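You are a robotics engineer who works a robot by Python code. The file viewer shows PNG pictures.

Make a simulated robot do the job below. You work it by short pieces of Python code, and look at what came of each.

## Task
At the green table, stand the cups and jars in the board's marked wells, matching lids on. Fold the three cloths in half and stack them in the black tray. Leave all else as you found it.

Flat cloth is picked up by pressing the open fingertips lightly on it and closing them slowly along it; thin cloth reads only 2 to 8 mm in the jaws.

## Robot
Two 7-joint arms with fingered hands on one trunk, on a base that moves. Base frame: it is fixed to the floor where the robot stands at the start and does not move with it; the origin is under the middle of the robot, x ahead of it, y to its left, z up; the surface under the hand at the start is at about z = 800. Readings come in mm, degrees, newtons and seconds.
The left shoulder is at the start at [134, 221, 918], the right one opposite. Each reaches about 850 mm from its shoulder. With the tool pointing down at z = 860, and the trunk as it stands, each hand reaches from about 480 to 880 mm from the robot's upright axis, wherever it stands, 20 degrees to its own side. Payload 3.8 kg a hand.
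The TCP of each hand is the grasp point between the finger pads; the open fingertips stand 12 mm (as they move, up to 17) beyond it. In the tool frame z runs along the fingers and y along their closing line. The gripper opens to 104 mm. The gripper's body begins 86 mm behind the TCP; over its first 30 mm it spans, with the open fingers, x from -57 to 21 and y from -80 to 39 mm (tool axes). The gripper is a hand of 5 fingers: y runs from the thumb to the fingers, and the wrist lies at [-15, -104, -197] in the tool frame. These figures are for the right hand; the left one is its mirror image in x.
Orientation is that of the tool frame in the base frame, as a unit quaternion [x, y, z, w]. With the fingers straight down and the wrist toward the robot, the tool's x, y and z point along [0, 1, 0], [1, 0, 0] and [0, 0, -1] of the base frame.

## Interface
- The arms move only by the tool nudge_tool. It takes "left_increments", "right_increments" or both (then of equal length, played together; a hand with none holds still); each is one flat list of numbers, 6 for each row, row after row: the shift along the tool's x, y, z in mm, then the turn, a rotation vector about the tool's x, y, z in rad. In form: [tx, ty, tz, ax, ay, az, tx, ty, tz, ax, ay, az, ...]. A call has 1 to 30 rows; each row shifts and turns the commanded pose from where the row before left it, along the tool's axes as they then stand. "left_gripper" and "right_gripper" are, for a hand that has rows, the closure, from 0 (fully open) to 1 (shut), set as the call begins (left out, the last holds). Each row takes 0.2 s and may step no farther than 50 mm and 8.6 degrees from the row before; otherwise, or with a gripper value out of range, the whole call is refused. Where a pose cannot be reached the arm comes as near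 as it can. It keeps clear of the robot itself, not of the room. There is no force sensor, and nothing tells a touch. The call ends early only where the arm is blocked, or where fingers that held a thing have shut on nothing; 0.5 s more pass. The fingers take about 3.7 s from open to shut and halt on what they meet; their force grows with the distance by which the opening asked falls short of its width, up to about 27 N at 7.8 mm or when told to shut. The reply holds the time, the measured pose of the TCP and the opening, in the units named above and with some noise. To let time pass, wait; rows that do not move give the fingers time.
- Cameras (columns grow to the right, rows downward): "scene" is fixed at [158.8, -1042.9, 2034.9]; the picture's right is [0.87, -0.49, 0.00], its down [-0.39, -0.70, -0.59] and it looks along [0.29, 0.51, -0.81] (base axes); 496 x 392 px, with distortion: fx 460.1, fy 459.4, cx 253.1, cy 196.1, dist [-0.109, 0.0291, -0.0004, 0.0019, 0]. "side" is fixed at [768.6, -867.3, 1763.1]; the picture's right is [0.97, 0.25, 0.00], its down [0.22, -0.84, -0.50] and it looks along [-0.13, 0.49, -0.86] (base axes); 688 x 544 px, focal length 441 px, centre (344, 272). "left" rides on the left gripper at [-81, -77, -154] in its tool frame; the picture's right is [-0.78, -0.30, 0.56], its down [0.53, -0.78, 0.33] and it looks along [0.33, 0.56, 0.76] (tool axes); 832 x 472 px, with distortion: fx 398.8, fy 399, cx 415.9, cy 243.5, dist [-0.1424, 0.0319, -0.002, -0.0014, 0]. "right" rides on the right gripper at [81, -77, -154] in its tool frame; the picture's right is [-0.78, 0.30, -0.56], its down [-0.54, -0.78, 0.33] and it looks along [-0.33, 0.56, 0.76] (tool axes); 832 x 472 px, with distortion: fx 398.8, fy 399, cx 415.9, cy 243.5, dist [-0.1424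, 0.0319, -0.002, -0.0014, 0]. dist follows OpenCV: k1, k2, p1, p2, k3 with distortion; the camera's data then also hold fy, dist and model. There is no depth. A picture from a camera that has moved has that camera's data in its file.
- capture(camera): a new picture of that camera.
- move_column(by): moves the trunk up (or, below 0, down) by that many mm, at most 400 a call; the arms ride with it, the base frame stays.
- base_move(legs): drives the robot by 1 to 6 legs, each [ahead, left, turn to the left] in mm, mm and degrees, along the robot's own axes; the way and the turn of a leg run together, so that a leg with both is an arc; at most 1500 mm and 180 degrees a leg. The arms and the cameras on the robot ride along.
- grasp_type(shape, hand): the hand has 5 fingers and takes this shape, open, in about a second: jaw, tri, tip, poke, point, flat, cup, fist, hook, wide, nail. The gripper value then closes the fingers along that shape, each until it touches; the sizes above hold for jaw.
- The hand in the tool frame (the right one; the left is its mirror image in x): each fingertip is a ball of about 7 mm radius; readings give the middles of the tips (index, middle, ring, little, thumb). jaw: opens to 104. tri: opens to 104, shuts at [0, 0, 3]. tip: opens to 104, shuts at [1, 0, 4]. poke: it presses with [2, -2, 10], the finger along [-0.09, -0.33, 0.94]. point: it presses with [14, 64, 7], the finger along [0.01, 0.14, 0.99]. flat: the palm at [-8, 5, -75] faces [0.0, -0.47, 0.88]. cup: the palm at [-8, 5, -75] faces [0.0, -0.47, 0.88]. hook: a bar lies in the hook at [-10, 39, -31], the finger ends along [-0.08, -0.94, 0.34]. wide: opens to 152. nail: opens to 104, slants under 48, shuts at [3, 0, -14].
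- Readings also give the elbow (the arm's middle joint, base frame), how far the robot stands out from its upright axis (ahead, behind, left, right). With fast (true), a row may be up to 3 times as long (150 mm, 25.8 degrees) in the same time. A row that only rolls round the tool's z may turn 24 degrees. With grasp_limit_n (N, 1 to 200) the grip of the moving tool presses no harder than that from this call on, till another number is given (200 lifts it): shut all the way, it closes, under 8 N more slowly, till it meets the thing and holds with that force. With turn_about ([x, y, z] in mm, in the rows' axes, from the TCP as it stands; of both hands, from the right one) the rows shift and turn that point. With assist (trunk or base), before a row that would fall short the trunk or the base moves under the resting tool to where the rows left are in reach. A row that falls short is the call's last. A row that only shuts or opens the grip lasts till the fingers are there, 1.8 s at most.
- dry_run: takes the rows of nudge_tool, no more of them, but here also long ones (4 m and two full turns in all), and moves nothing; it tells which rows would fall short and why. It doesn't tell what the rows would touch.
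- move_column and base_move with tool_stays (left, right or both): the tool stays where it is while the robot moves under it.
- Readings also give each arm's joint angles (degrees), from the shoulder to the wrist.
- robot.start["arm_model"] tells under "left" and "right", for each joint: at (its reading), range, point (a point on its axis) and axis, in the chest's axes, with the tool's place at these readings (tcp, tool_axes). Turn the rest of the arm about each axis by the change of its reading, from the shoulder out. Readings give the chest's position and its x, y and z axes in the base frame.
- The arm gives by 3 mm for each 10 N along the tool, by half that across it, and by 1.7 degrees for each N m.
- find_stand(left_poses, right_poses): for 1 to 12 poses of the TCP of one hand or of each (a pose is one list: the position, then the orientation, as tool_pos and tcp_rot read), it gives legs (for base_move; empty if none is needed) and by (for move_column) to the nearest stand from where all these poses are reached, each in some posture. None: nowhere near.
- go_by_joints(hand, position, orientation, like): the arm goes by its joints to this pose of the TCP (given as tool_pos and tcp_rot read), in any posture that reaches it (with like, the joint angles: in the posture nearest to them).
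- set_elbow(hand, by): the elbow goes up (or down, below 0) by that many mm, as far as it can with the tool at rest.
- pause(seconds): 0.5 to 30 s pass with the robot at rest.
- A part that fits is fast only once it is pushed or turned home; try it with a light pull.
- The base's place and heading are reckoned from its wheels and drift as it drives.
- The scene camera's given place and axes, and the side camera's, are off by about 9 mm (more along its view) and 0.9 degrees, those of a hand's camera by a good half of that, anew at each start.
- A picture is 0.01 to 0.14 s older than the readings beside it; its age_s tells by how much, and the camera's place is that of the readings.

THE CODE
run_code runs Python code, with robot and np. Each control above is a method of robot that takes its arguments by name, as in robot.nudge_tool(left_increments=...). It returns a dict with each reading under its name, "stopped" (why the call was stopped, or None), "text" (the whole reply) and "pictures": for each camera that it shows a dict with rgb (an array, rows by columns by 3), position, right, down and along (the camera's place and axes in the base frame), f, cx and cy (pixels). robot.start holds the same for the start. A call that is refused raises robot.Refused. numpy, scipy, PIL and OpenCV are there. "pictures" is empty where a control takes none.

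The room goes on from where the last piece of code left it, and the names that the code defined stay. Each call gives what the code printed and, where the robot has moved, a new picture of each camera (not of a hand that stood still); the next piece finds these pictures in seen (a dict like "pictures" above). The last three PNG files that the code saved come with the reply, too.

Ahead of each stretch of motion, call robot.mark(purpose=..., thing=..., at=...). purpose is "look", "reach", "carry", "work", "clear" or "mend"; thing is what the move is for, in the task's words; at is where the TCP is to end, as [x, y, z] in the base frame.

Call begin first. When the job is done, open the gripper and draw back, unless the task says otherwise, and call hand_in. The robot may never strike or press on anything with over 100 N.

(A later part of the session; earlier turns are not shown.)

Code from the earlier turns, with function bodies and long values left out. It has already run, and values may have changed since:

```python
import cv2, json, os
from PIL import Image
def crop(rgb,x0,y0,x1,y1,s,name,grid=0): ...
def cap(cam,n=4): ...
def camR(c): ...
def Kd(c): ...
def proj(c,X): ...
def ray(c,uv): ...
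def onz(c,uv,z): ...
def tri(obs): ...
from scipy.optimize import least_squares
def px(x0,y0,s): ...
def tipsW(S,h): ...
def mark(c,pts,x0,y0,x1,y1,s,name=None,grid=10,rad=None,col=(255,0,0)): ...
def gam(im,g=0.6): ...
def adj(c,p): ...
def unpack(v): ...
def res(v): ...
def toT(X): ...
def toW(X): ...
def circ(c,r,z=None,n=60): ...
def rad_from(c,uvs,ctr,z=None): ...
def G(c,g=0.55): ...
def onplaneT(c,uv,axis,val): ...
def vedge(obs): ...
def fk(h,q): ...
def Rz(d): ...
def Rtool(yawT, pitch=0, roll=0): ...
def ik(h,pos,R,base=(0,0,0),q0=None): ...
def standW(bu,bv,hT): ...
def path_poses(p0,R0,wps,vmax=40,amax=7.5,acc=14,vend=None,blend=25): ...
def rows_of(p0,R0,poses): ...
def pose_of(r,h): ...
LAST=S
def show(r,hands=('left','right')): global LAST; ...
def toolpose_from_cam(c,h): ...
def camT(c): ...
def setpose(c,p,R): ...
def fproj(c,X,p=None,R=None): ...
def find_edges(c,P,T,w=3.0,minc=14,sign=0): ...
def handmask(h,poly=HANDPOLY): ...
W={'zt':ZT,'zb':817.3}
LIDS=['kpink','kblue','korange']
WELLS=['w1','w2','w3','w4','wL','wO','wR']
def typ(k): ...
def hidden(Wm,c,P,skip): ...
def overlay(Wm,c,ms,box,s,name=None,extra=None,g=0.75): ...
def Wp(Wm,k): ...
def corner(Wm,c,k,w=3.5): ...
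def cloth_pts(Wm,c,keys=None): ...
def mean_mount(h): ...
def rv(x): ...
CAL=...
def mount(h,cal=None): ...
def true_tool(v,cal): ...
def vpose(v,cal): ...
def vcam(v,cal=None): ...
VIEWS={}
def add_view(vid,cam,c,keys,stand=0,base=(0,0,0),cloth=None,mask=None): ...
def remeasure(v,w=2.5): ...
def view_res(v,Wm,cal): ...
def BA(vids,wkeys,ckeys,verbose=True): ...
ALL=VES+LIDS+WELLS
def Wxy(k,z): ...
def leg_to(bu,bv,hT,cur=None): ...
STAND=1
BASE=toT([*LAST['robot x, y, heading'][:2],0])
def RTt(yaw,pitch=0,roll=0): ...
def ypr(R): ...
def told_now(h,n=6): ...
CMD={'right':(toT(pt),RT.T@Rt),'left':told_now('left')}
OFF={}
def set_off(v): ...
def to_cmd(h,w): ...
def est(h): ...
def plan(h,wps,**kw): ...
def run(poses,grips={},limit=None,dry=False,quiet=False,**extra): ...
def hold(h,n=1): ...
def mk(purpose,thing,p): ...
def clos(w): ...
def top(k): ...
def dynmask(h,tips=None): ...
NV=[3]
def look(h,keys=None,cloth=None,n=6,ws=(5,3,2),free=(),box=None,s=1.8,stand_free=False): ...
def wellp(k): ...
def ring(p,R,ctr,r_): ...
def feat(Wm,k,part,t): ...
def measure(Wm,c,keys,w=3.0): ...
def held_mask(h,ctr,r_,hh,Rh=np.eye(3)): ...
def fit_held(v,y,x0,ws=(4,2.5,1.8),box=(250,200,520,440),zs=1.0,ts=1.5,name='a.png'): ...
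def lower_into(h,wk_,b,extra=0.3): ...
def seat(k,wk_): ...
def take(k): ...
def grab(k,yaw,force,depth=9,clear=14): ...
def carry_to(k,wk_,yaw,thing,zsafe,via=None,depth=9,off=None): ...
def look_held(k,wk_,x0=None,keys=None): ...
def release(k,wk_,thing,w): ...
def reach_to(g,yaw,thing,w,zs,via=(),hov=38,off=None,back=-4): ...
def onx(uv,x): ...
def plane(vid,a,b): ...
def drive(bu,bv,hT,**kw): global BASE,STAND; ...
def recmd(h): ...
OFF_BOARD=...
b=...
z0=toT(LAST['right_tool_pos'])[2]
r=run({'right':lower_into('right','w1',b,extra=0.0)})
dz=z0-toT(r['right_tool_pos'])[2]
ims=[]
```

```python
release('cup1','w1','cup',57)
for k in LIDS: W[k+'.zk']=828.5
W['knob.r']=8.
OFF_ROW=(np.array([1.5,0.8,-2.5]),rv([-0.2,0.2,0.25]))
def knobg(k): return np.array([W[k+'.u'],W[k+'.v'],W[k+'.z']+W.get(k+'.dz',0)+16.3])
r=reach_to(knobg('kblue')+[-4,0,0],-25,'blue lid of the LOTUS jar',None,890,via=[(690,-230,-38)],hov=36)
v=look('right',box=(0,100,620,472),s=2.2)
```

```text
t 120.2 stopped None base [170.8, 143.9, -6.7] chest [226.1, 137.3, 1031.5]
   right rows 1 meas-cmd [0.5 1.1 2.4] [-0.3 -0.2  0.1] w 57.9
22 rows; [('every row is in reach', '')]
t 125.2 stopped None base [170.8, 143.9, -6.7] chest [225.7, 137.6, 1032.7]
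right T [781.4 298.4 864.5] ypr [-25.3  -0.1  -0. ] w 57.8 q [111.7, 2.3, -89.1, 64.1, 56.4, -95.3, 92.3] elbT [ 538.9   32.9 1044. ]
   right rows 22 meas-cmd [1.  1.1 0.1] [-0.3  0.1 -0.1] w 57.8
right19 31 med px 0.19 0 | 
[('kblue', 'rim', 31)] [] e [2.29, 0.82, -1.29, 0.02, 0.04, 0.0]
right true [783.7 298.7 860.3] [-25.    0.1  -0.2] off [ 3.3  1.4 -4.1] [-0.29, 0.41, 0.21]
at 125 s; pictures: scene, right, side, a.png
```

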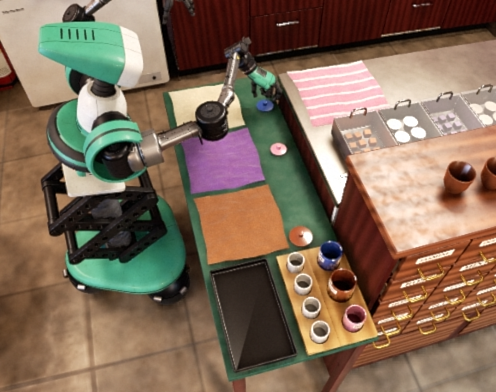

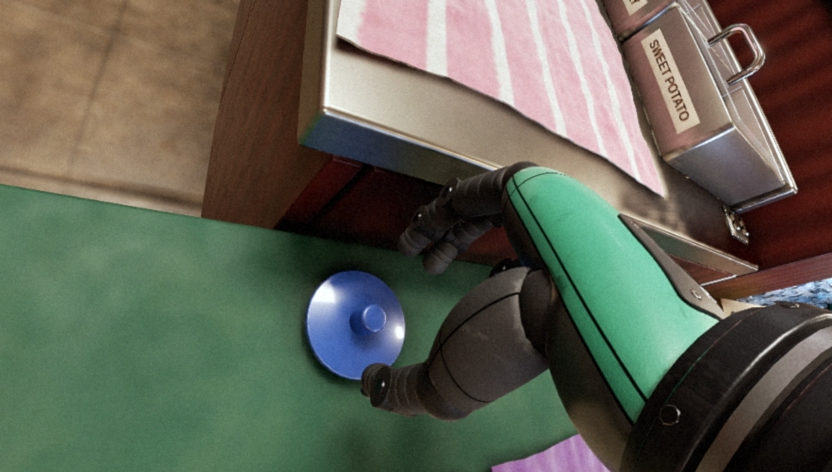

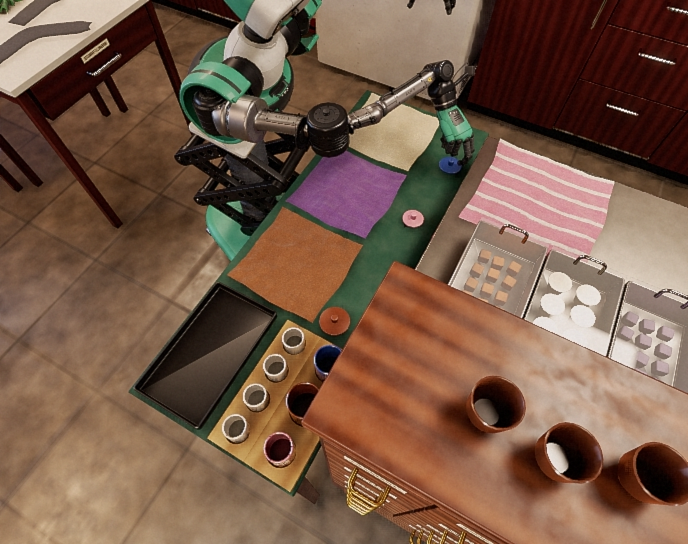

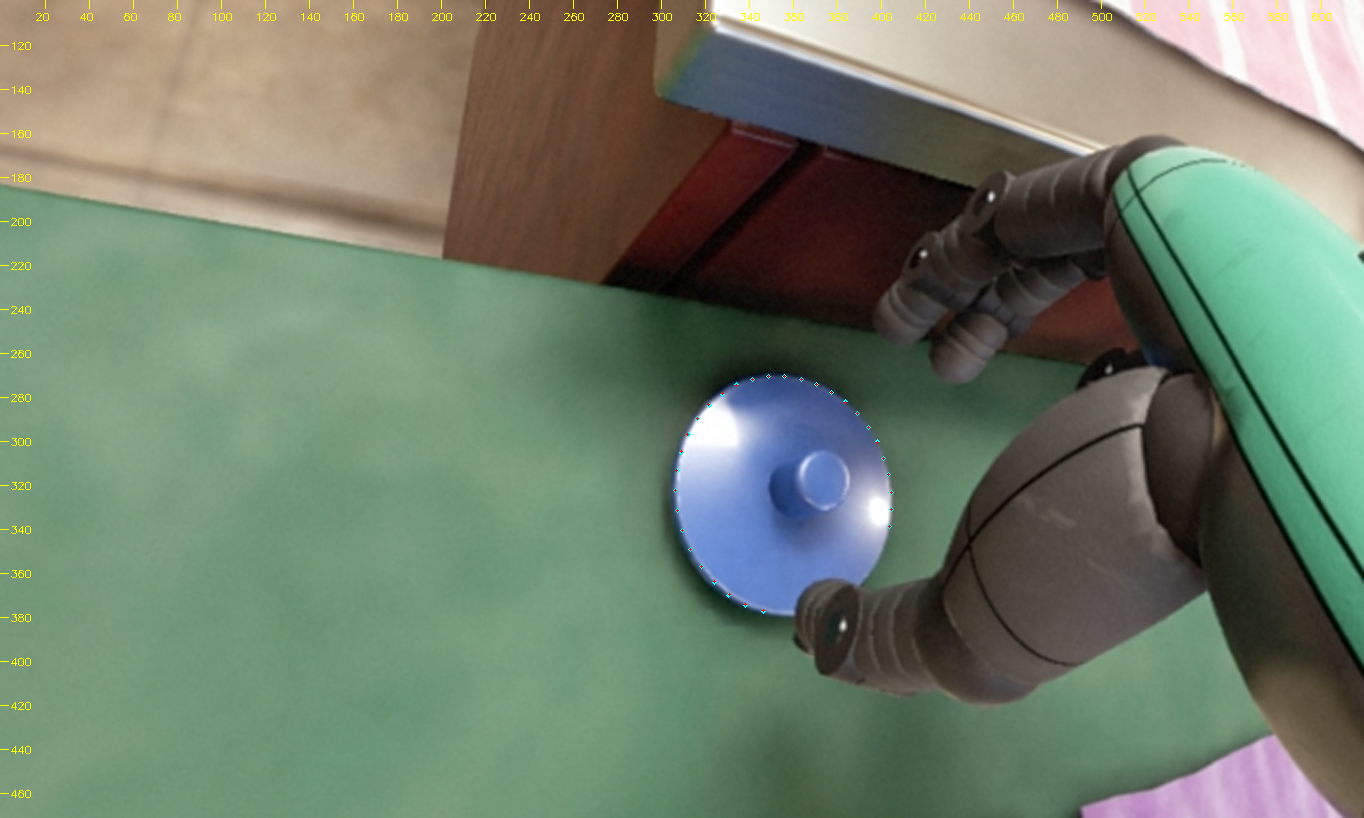

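```python
def grab_lid(k,yaw,force=8):
    Rg=RTt(yaw); g=knobg(k)-Rg@[0,1.0,0]
    run({'right':plan('right',[(g+[0,0,16],Rg,8),(g,Rg)],vmax=12,acc=5,vend=2)},grips={'right':clos(30)},quiet=True)
    r=run({'right':hold('right')},grips={'right':1.0},limit=force); print(r['right_fingertips']); return r
r=grab_lid('kblue',-25)
mark(G(cap('right',6),0.7),None,300,200,520,420,5,'a.png',20)
```

```text
t 126.8 stopped None base [170.8, 143.9, -6.7] chest [225.6, 137.6, 1032.7]
   right rows 6 meas-cmd [1.2 1.6 1.2] [ 0.  -0.4 -0.2] w 31.4
t 128.8 stopped None base [170.8, 143.9, -6.7] chest [225.6, 137.6, 1032.7]
right T [783.  298.9 830.7] ypr [-25.4  -0.5   0.6] w 7.0 q [108.3, 2.9, -90.5, 65.2, 53.7, -92.9, 94.7] elbT [ 540.5   30.2 1026.1]
   right rows 1 meas-cmd [1.3 1.7 0.8] [ 0.  -0.4 -0.2] w 7.0
[[9.7, 9.3, 4.1], [-9.2, 7.3, 4.3], [-24.8, -7.4, -61.8], [-36.3, -8.2, -66.8], [1.0, -13.6, 3.0]]
at 129 s; pictures: scene, right, side, a.png
```

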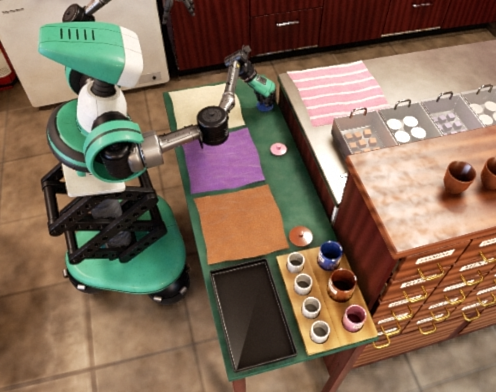

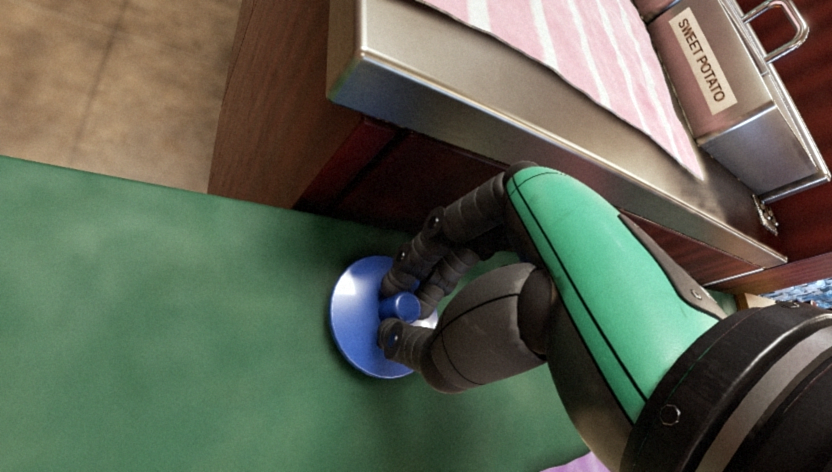

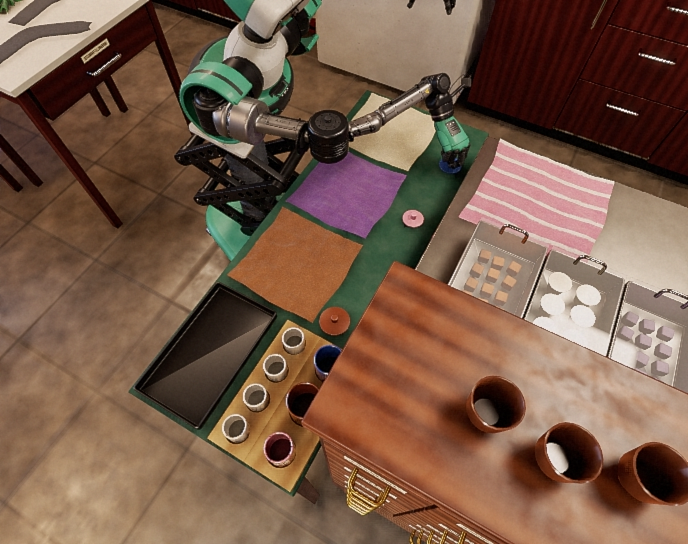

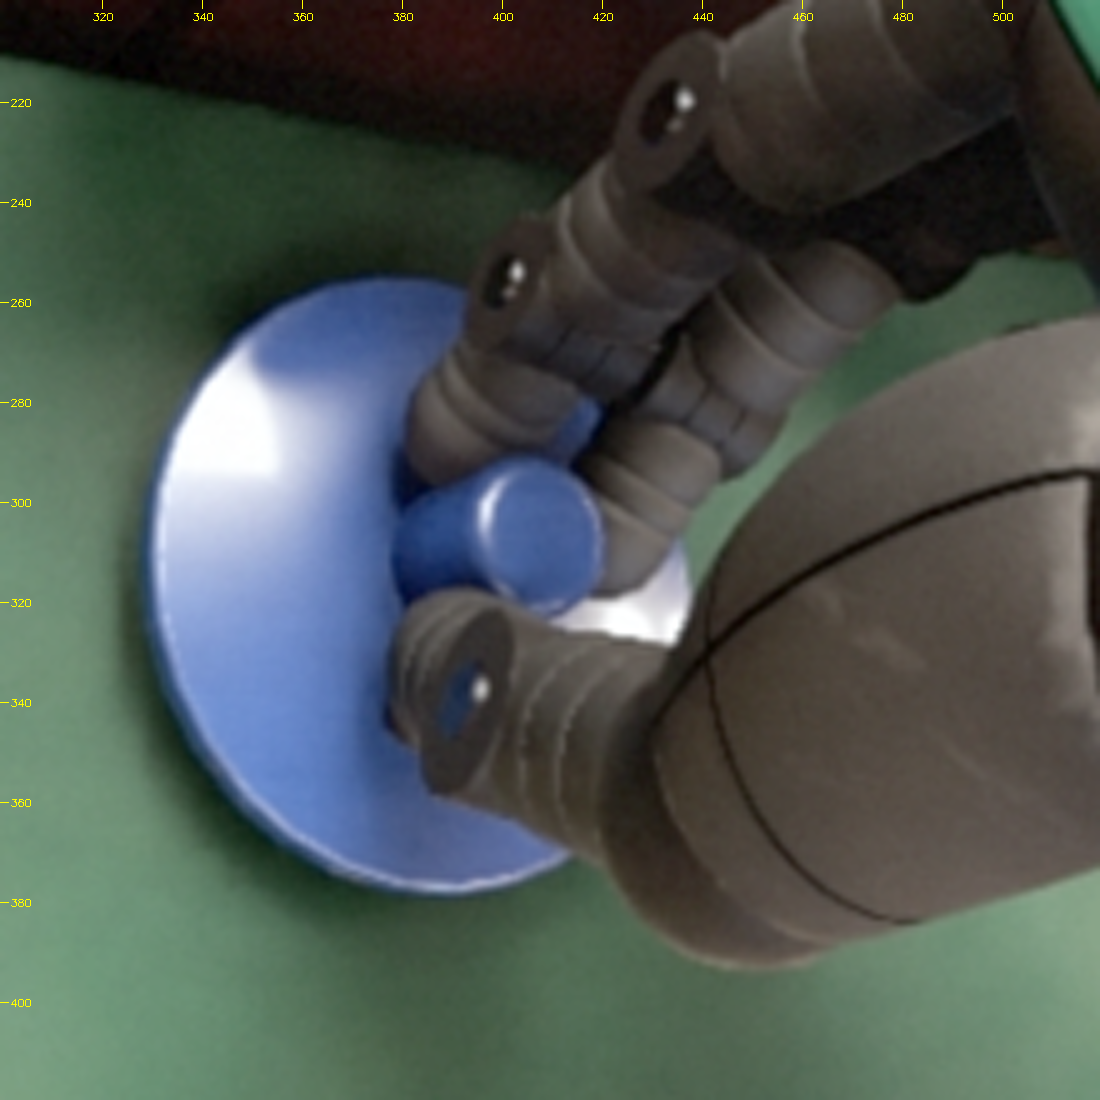

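```python
def fit_lid(v,k,x0,ws=(4,2.5,1.8),name='a.png',box=(280,200,500,420),zs=1.0):
    """x: rim-top centre in tool frame + tilt."""
    h=v['cam']; Rc,tc=mount(h); c=setpose(v['c'],tc,Rc); c['mask']=dynmask(h); ck=dict(c); del ck['mask']; x=np.array(x0,float); x0=x.copy(); r_=W[k+'.r']
    def F(x,part,t):
        rr,z={'far':(r_,0.3),'near':(r_,2.0),'knob':(7.6,-18.4)}[part]; return x[:3]+np.c_[rr*np.cos(t),rr*np.sin(t),np.full(len(t),z)]@rv([x[3],x[4],0]).T
    for w_ in ws:
        d=tc-x[:3]; a0=np.arctan2(d[1],d[0]); al=np.arccos(r_/np.hypot(*d[:2])); ms=[]
        for part,t in [('far',a0+np.linspace(al,2*np.pi-al,50)),('near',a0+np.linspace(-al,al,40)),('knob',a0+np.linspace(1.6,4.7,14))]:
            P=F(x,part,t); e,n,ok=find_edges(ck if part=='knob' else c,P,np.c_[-np.sin(t),np.cos(t),0*t],w_,minc=6); ms.append((part,t[ok],e[ok],n[ok]))
        def f(x):
            r=np.concatenate([((fproj(c,F(x,p,t))-e)*n).sum(1)/0.6 for p,t,e,n in ms if len(t)]); r=np.sign(r)*np.sqrt(np.log1p(r*r))
            return np.r_[r,(x-x0)/[4,4,zs,2,2]]
        x=least_squares(f,x).x
    s=5; im=mark(G(c,0.6),None,*box,s,grid=20); q=lambda p:(int(round((p[0]-box[0]+.5)*s)),int(round((p[1]-box[1]+.5)*s)))
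    for p,t,e,n in ms:
        for a in e: cv2.circle(im,q(a),2,(0,255,255),-1)
        if len(t):
            for a in fproj(c,F(x,p,t)): cv2.circle(im,q(a),1,(255,0,0),-1)
    p,R=true_tool(v,CAL); ax=R@rv([x[3],x[4],0])@[0,0,1.]; b=p+R@x[:3]+ax*5
    if name: Image.fromarray(im).save(name)
    print('lid',np.round(x,2).tolist(),[(m[0],len(m[1])) for m in ms],'res %.2f'%np.median(np.abs(f(x)[:-5])*0.6),'rim top',p+R@x[:3],'plug',b,'lean',np.degrees(-ax[:2])); return x,b
def quickview(h):
    vid=h+str(NV[0]); NV[0]+=1; v=add_view(vid,h,cap(h,8),[],STAND,BASE,cloth=[],mask=dynmask(h)); p,R=est(h); CAL['e.'+vid][:3]=p-true_tool(v,CAL)[0]; v['ms']=[]; v['pts']={}; return v
v=quickview('right'); xl0,_=fit_lid(v,'kblue',[0,1,16.3,0,0],name='c.png')
def carry_lid(k,j,yaw,thing,via=(),gap=7):
    p,R=est('right'); Rw=RTt(yaw); hov=top(j)+[0,0,24+gap]-Rw@[xl0[0],xl0[1],0]; zs=max(hov[2]+18,935)
    first=[to_cmd('right',(p+[-3,0,25],R,12)),to_cmd('right',(np.r_[p[0]-12,p[1]-20,min(zs,900)],R,30))]; OFF['right']=OFF_BOARD
    mid=[to_cmd('right',(np.r_[u_,v_,z_],RTt(y_),60)) for u_,v_,z_,y_ in via]
    pr=path_poses(*CMD['right'],first+mid+[to_cmd('right',(np.r_[hov[0]-4,hov[1]+8,zs],Rw,20)),to_cmd('right',(hov,Rw))],vmax=40,acc=9,vend=5)
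    d=run({'right':pr},dry=True)
    if 'every row is in reach' not in d: return None
    mk('carry',thing,hov+[0,0,-12]); r=run({'right':pr}); print(r['right_fingertips'])
    if k in ALL: ALL.remove(k)
    W[k+'.u'],W[k+'.v']=2000.,0.
    return r
def look_lid(k,j,free=True):
    h='right'; vid=h+str(NV[0]); NV[0]+=1
    v=add_view(vid,h,cap(h,8),ALL+['bd'],STAND,BASE,mask=dynmask(h)|held_mask(h,xl0[:3],W[k+'.r']+1,4))
    p,R=est(h); CAL['e.'+vid][:3]=p-true_tool(v,CAL)[0]
    for w_ in (5,3,1.8): remeasure(v,w_); BA([vid],[],['e.'+vid],verbose=w_<2)
    print([(m[0],m[1],len(m[2])) for m in v['ms']]); set_off(v)
    t=np.linspace(0,2*np.pi,80); overlay(W,vcam(v),v['ms'],(0,130,620,472),2.4,'b.png',g=0.6)
    x,b=fit_lid(v,k,xl0); print('jar top - plug',top(j)-b); return v,x,b
r=carry_lid('kblue','lotus',-35,'blue lid of the LOTUS jar',via=[(760,-220,925,-32)])
if r: v,x,b=look_lid('kblue','lotus')
```

```text
lid [-0.12, 1.56, 17.02, 0.84, 2.05] [('far', 9), ('near', 40), ('knob', 13)] res 0.22 rim top [786.5 297.8 808.9] plug [786.6 298.  803.9] lean [-0.6 -2.4]
25 rows; [('every row is in reach', '')]
t 134.2 stopped None base [170.8, 143.9, -6.7] chest [226.3, 137.0, 1031.9]
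right T [ 789.2 -395.8  912.3] ypr [-35.1  -0.3   0.4] w 5.7 q [114.7, 77.9, -83.1, 65.2, 67.1, -70.8, 30.9] elbT [ 377.4 -289.7 1034.8]
   right rows 25 meas-cmd [0.1 1.3 2. ] [-0.3 -0.2 -0. ] w 5.7
[[8.5, 9.3, 3.7], [-9.2, 7.3, 4.3], [-24.1, -4.5, -64.9], [-36.4, -5.8, -70.5], [-0.5, -14.1, 3.3]]
right21 184 med px 0.28 0 | 
[('korange', 'rim', 23), ('cup3', 'top', 25), ('cup3', 'in', 36), ('cup2', 'top', 14), ('cup2', 'in', 18), ('w1', 'top', 6), ('w2', 'top', 14), ('w3', 'top', 4), ('w4', 'top', 8), ('bd', 'F', 10), ('bd', 'N', 7), ('bd', 'L', 19)]
right true [ 790.9 -400.1  909.9] [-35.    0.6   0.2] off [ 1.7 -3.  -0.4] [-0.04, 0.57, 0.09]
lid [0.37, 0.41, 17.13, 1.13, -0.31] [('far', 9), ('near', 34), ('knob', 14)] res 0.18 rim top [ 791.3 -399.9  892.8] plug [ 791.2 -399.9  887.8] lean [ 1.5 -0.9]
jar top - plug [-0.5 -0.1 -8.9]
at 134 s; pictures: scene, right, side, c.png, b.png, a.png
```

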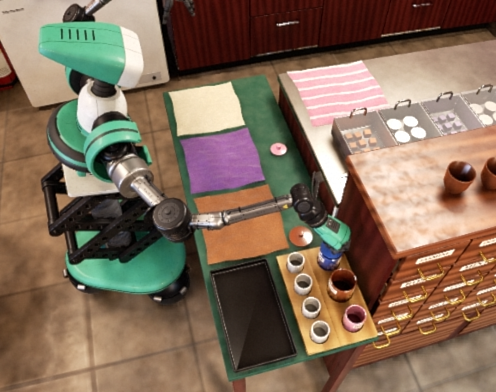

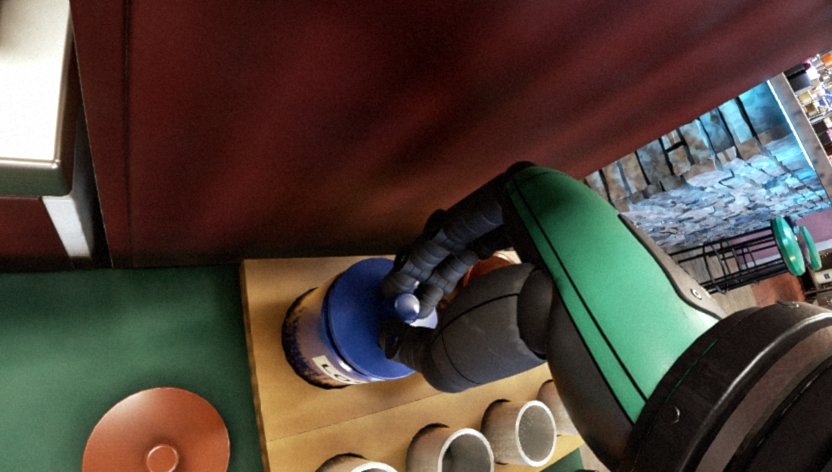

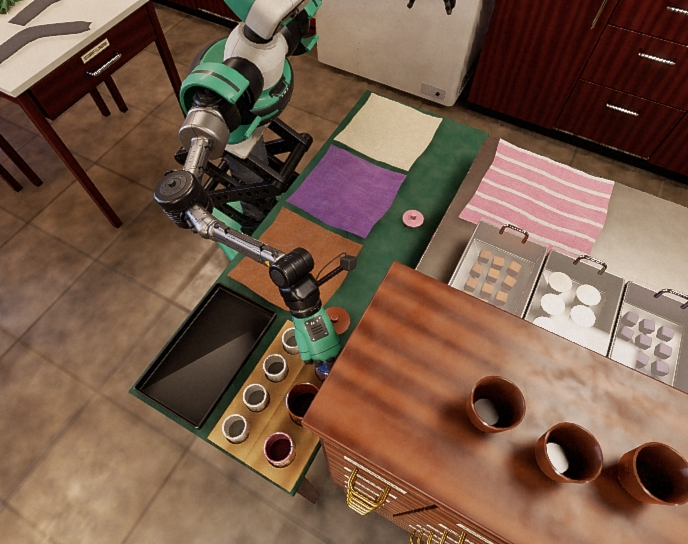

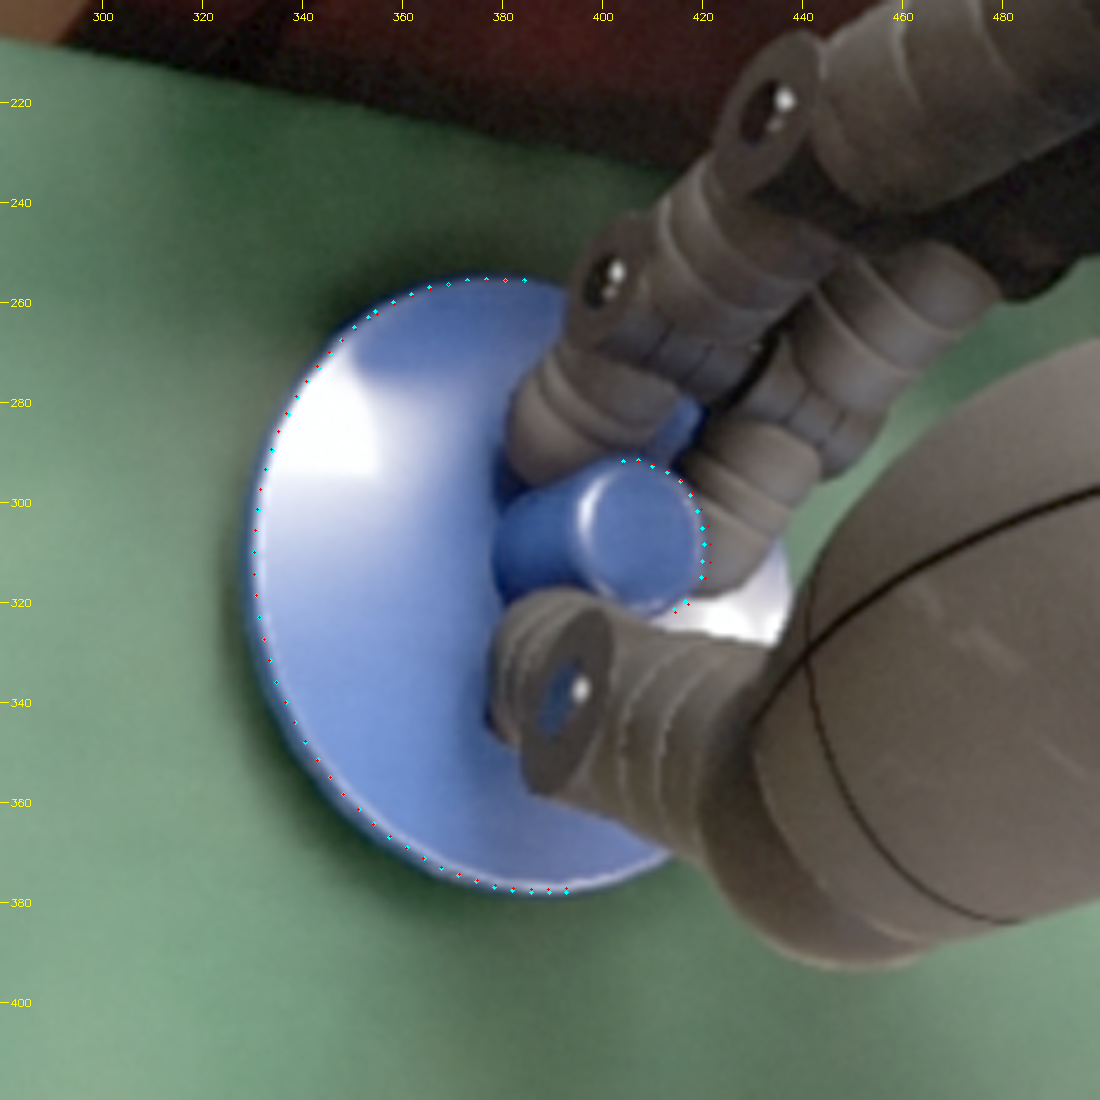

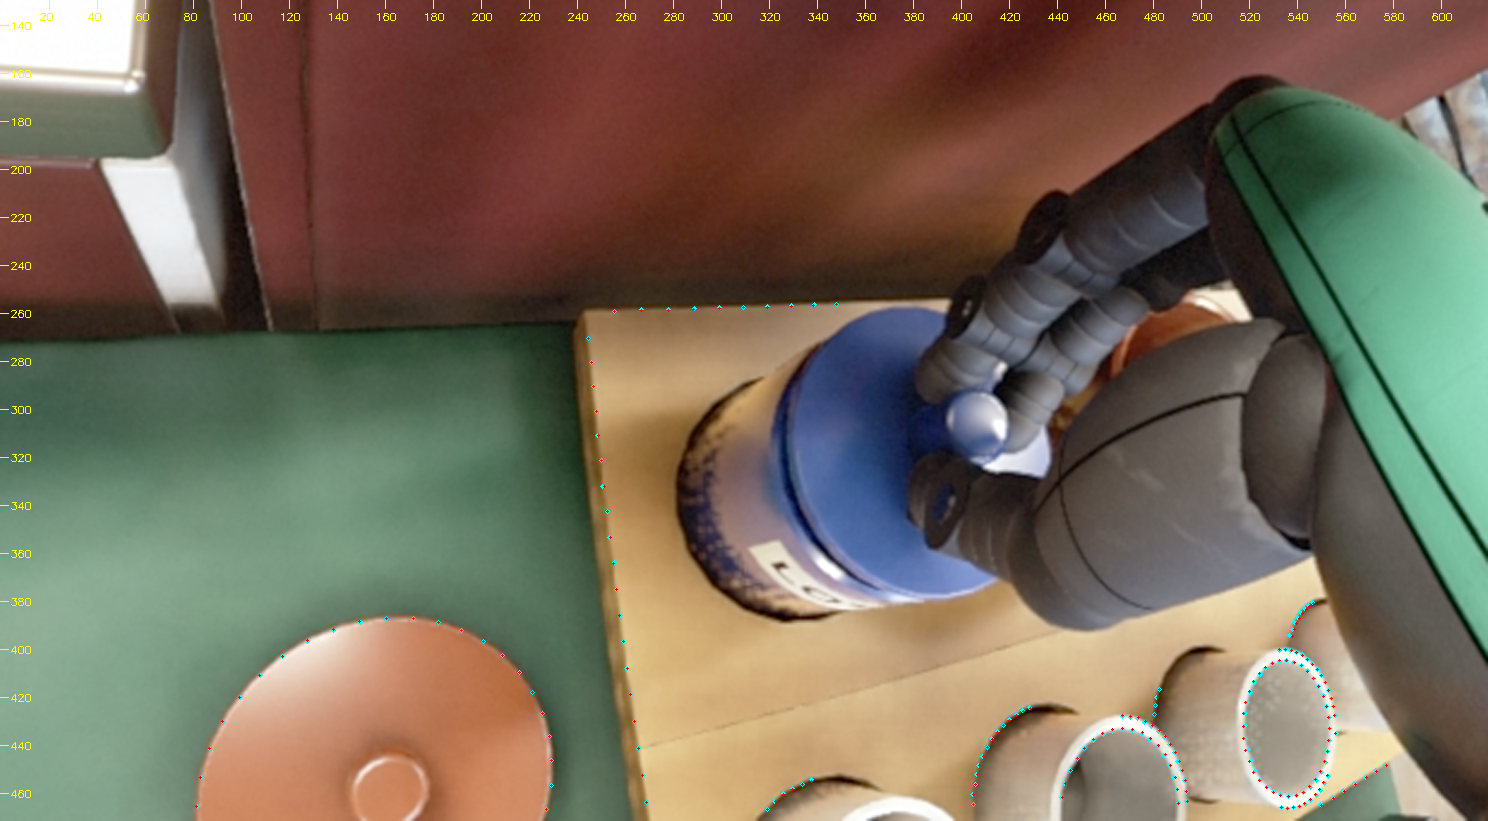

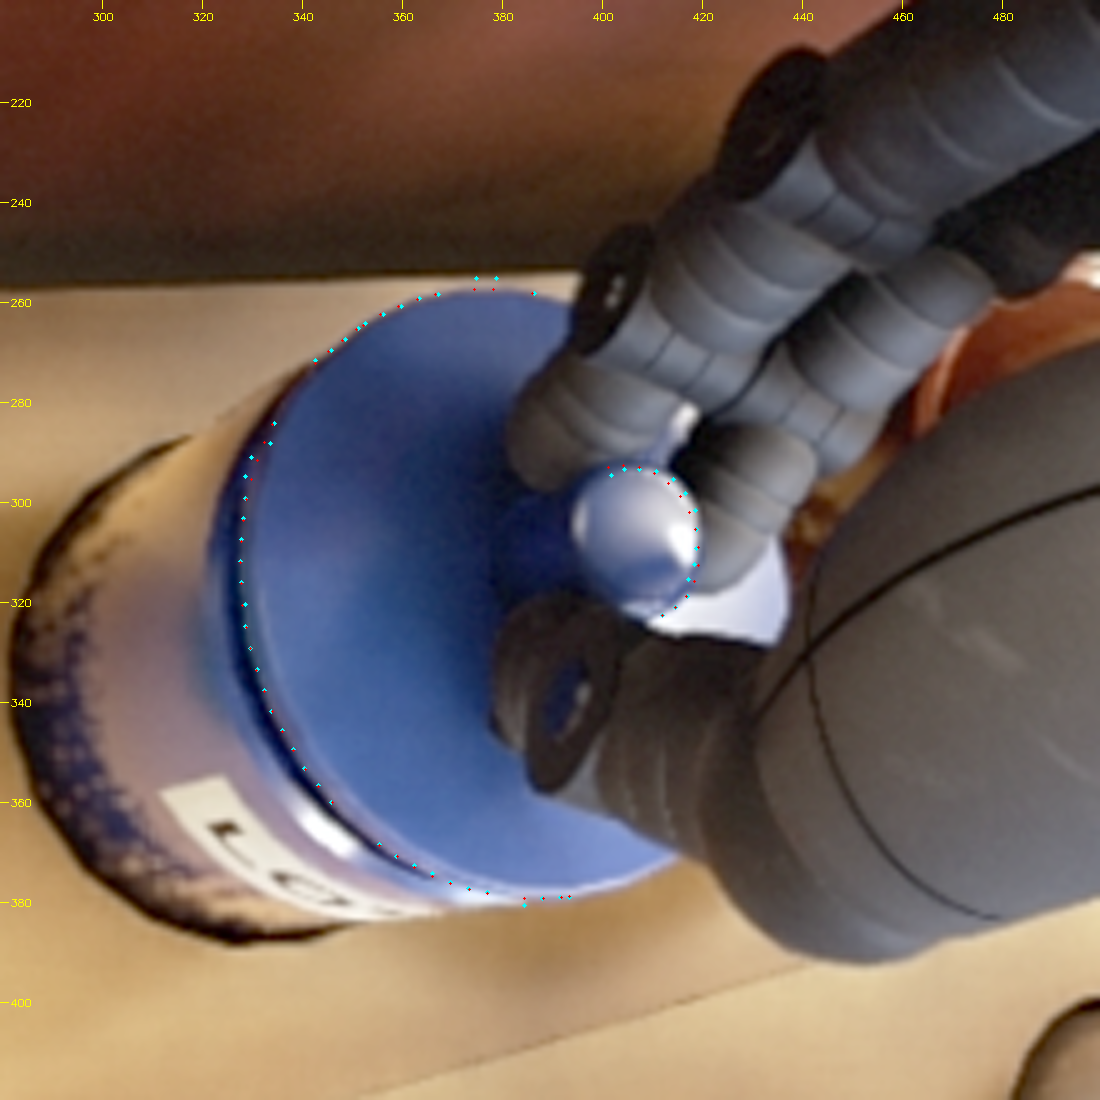

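```python
def rim_check(v,j,name='b.png'):
    c=vcam(v); t=np.linspace(0,2*np.pi,120); mark(G(c,0.55),np.r_[feat(W,j,'top',t),feat(W,j,'in',t)],290,235,430,405,7,name,20)
rim_check(v,'lotus')
```

```text
at 134 s; pictures: b.png
```

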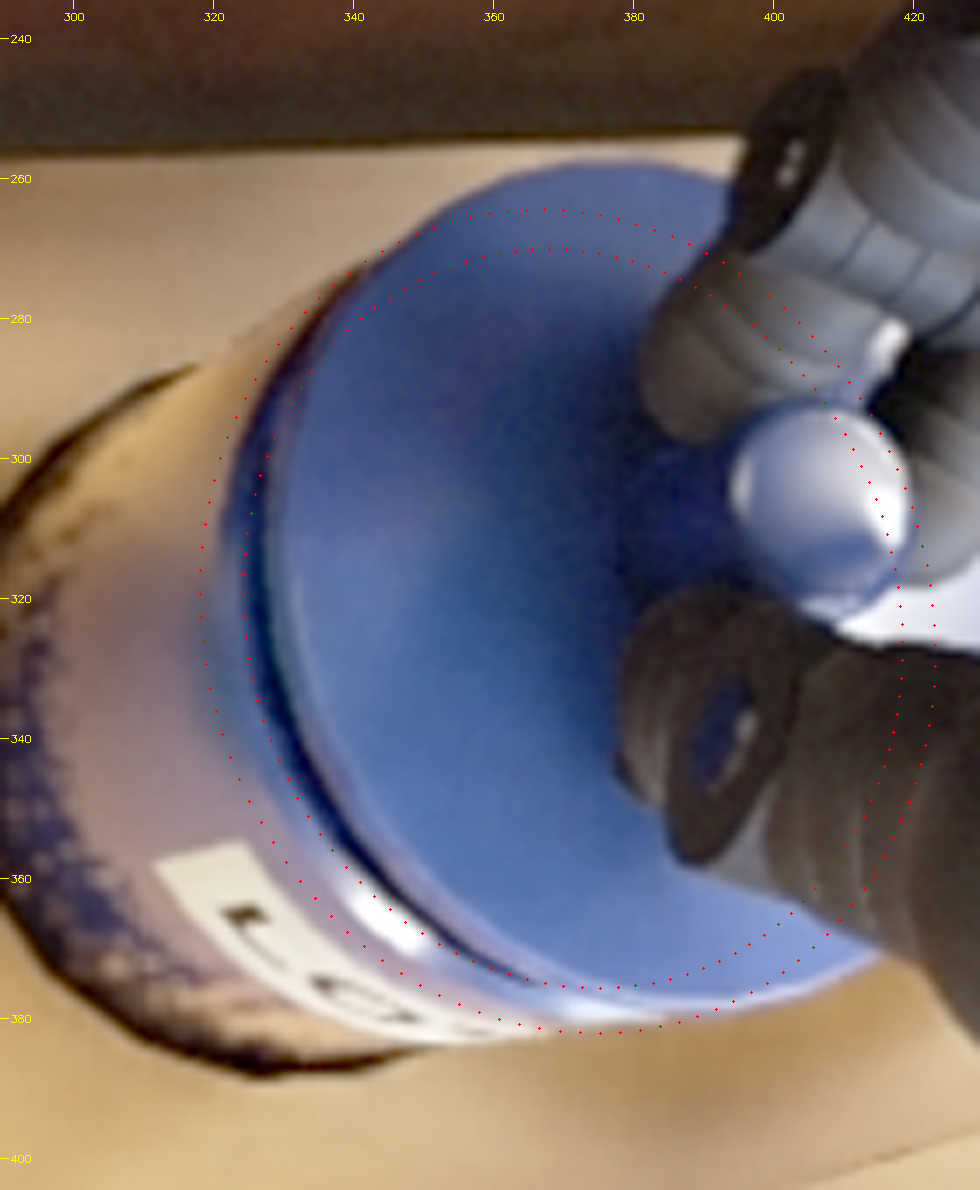

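```python
def lower_lid(j,b,adj=(0,0),extra=1.0):
    p,R=est('right'); d=top(j)-b; d[:2]+=adj
    return plan('right',[(p+[d[0],d[1],-3],R,2),(p+[d[0],d[1],d[2]-2.2-extra],R)],vmax=4,acc=2,vend=1.2)
z0=toT(LAST['right_tool_pos'])[2]
r=run({'right':lower_lid('lotus',b,(0,-0.4))}); print('went down',z0-toT(r['right_tool_pos'])[2],r['right_fingertips'])
v,x,b=look_lid('kblue','lotus')
```

```text
t 135.2 stopped None base [170.8, 143.9, -6.7] chest [226.1, 137.2, 1032.0]
right T [ 787.7 -396.6  900.8] ypr [-35.1  -0.4   0.5] w 5.6 q [113.3, 78.8, -83.4, 66.2, 67.3, -69.3, 31.7] elbT [ 373.8 -290.7 1033. ]
   right rows 4 meas-cmd [-0.9  1.   2.6] [-0.4 -0.4 -0. ] w 5.6
went down 11.5 [[8.5, 9.3, 3.7], [-9.2, 7.3, 4.3], [-24.1, -4.5, -64.9], [-36.4, -5.8, -70.5], [-0.5, -14.1, 3.3]]
right22 185 med px 0.29 0 | 
[('korange', 'rim', 22), ('cup3', 'top', 24), ('cup3', 'in', 36), ('cup2', 'top', 14), ('cup2', 'in', 18), ('w1', 'top', 6), ('w2', 'top', 14), ('w3', 'top', 8), ('w4', 'top', 4), ('bd', 'F', 14), ('bd', 'N', 6), ('bd', 'L', 19)]
right true [ 789.4 -400.9  898.6] [-35.    0.6   0.1] off [ 0.7 -3.3  0.4] [-0.07, 0.57, 0.07]
lid [2.05, -0.04, 16.41, 5.02, 8.23] [('far', 12), ('near', 36), ('knob', 11)] res 0.39 rim top [ 790.4 -399.1  882.2] plug [ 790.4 -398.2  877.3] lean [ -0.2 -10. ]
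jar top - plug [ 0.2 -1.8  1.6]
at 135 s; pictures: scene, right, side, b.png, a.png
```

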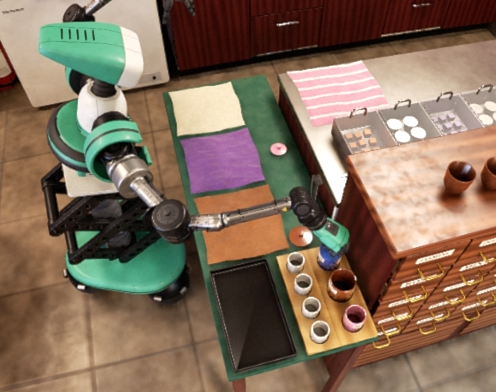

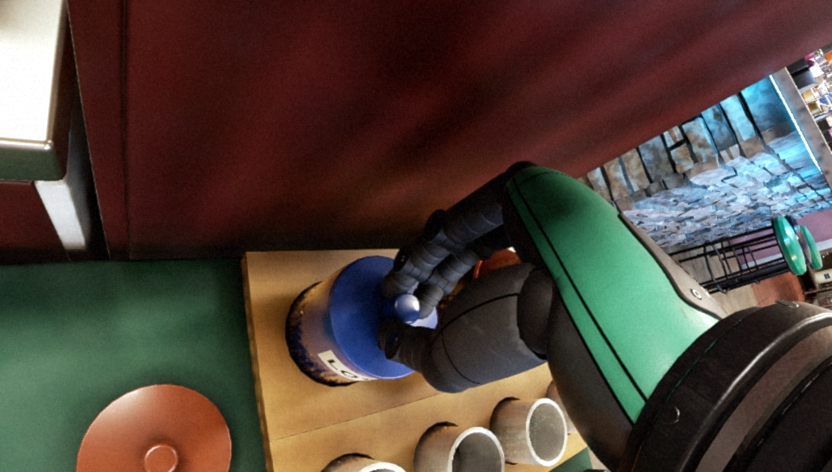

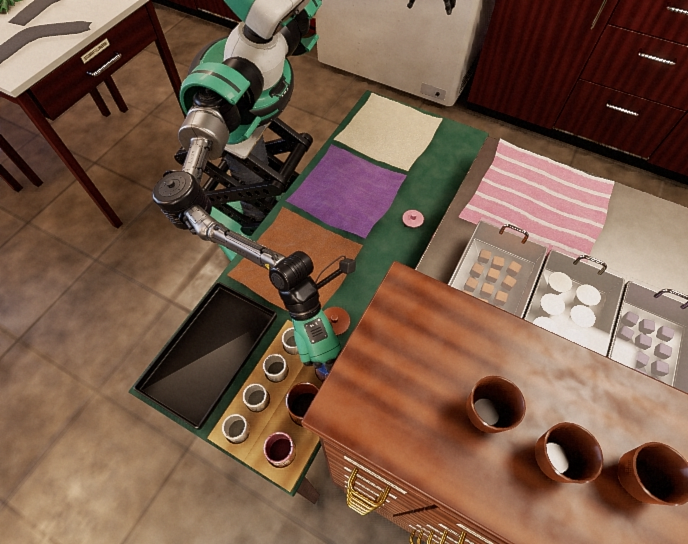

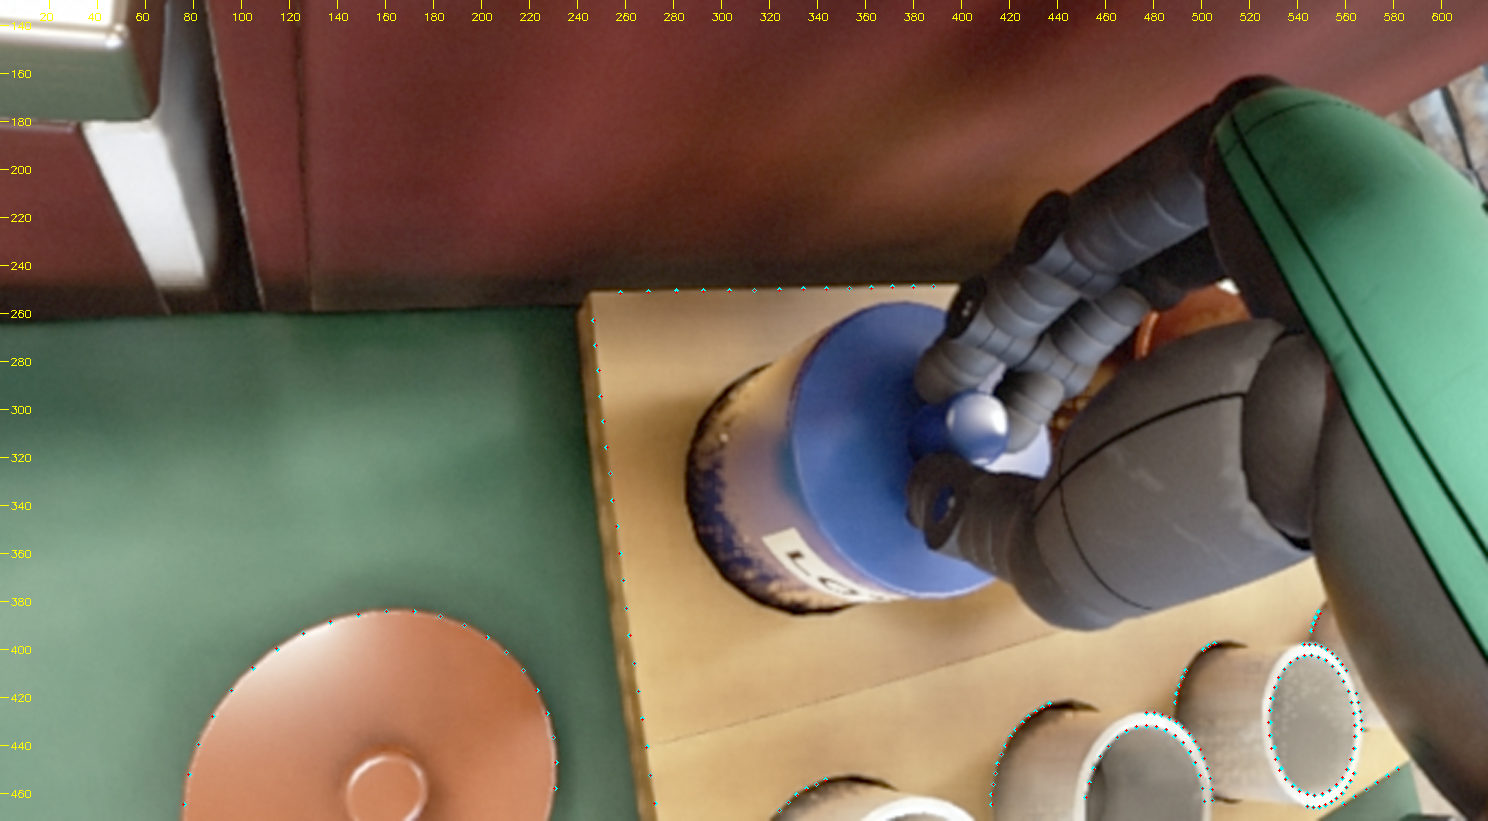

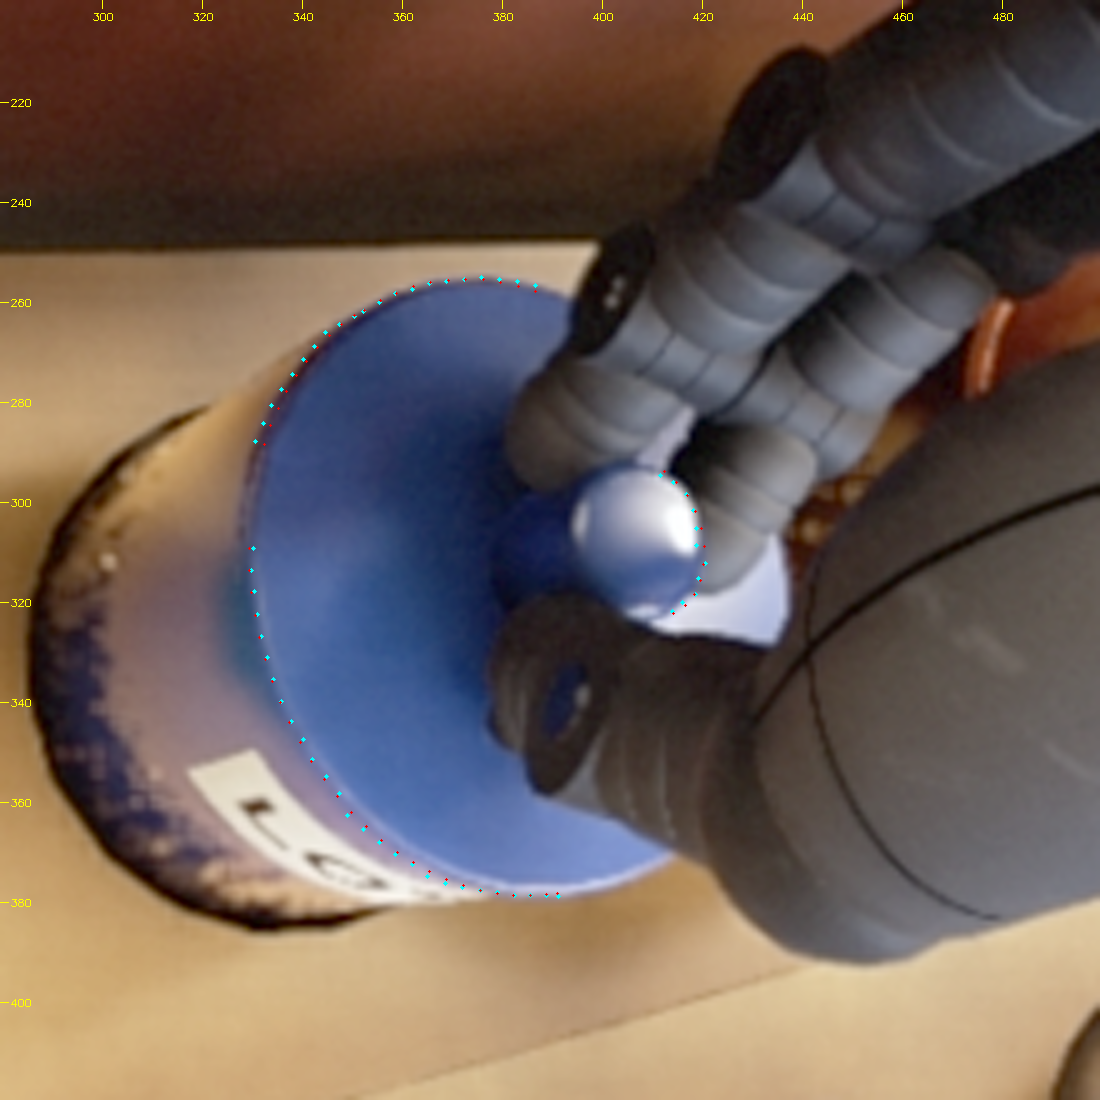

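```python
p,R=est('right'); z0=toT(LAST['right_tool_pos'])[2]; mk('work','blue lid of the LOTUS jar',p+[1,0,-2])
r=run({'right':plan('right',[(p+[1.2,0.3,-2.5],R)],vmax=2,acc=2,vend=2)}); print('went down',z0-toT(r['right_tool_pos'])[2],r['right_fingertips'])
mark(G(cap('right',8),0.55),None,275,225,450,405,6,'a.png',20)
```

```text
t 135.8 stopped None base [170.8, 143.9, -6.7] chest [225.6, 137.9, 1032.2]
right T [ 789.6 -395.4  900.5] ypr [-35.1  -0.5   0.4] w 5.7 q [113.1, 78.5, -83.4, 65.9, 67.3, -68.9, 31.7] elbT [ 375.8 -290.2 1032.9]
   right rows 2 meas-cmd [-0.2  1.9  4.8] [-0.5 -0.5 -0. ] w 5.7
went down 0.2999999999999545 [[8.5, 9.3, 3.7], [-9.2, 7.3, 4.3], [-24.1, -4.5, -64.9], [-36.4, -5.8, -70.5], [-0.5, -14.1, 3.3]]
at 136 s; pictures: scene, side, a.png
```

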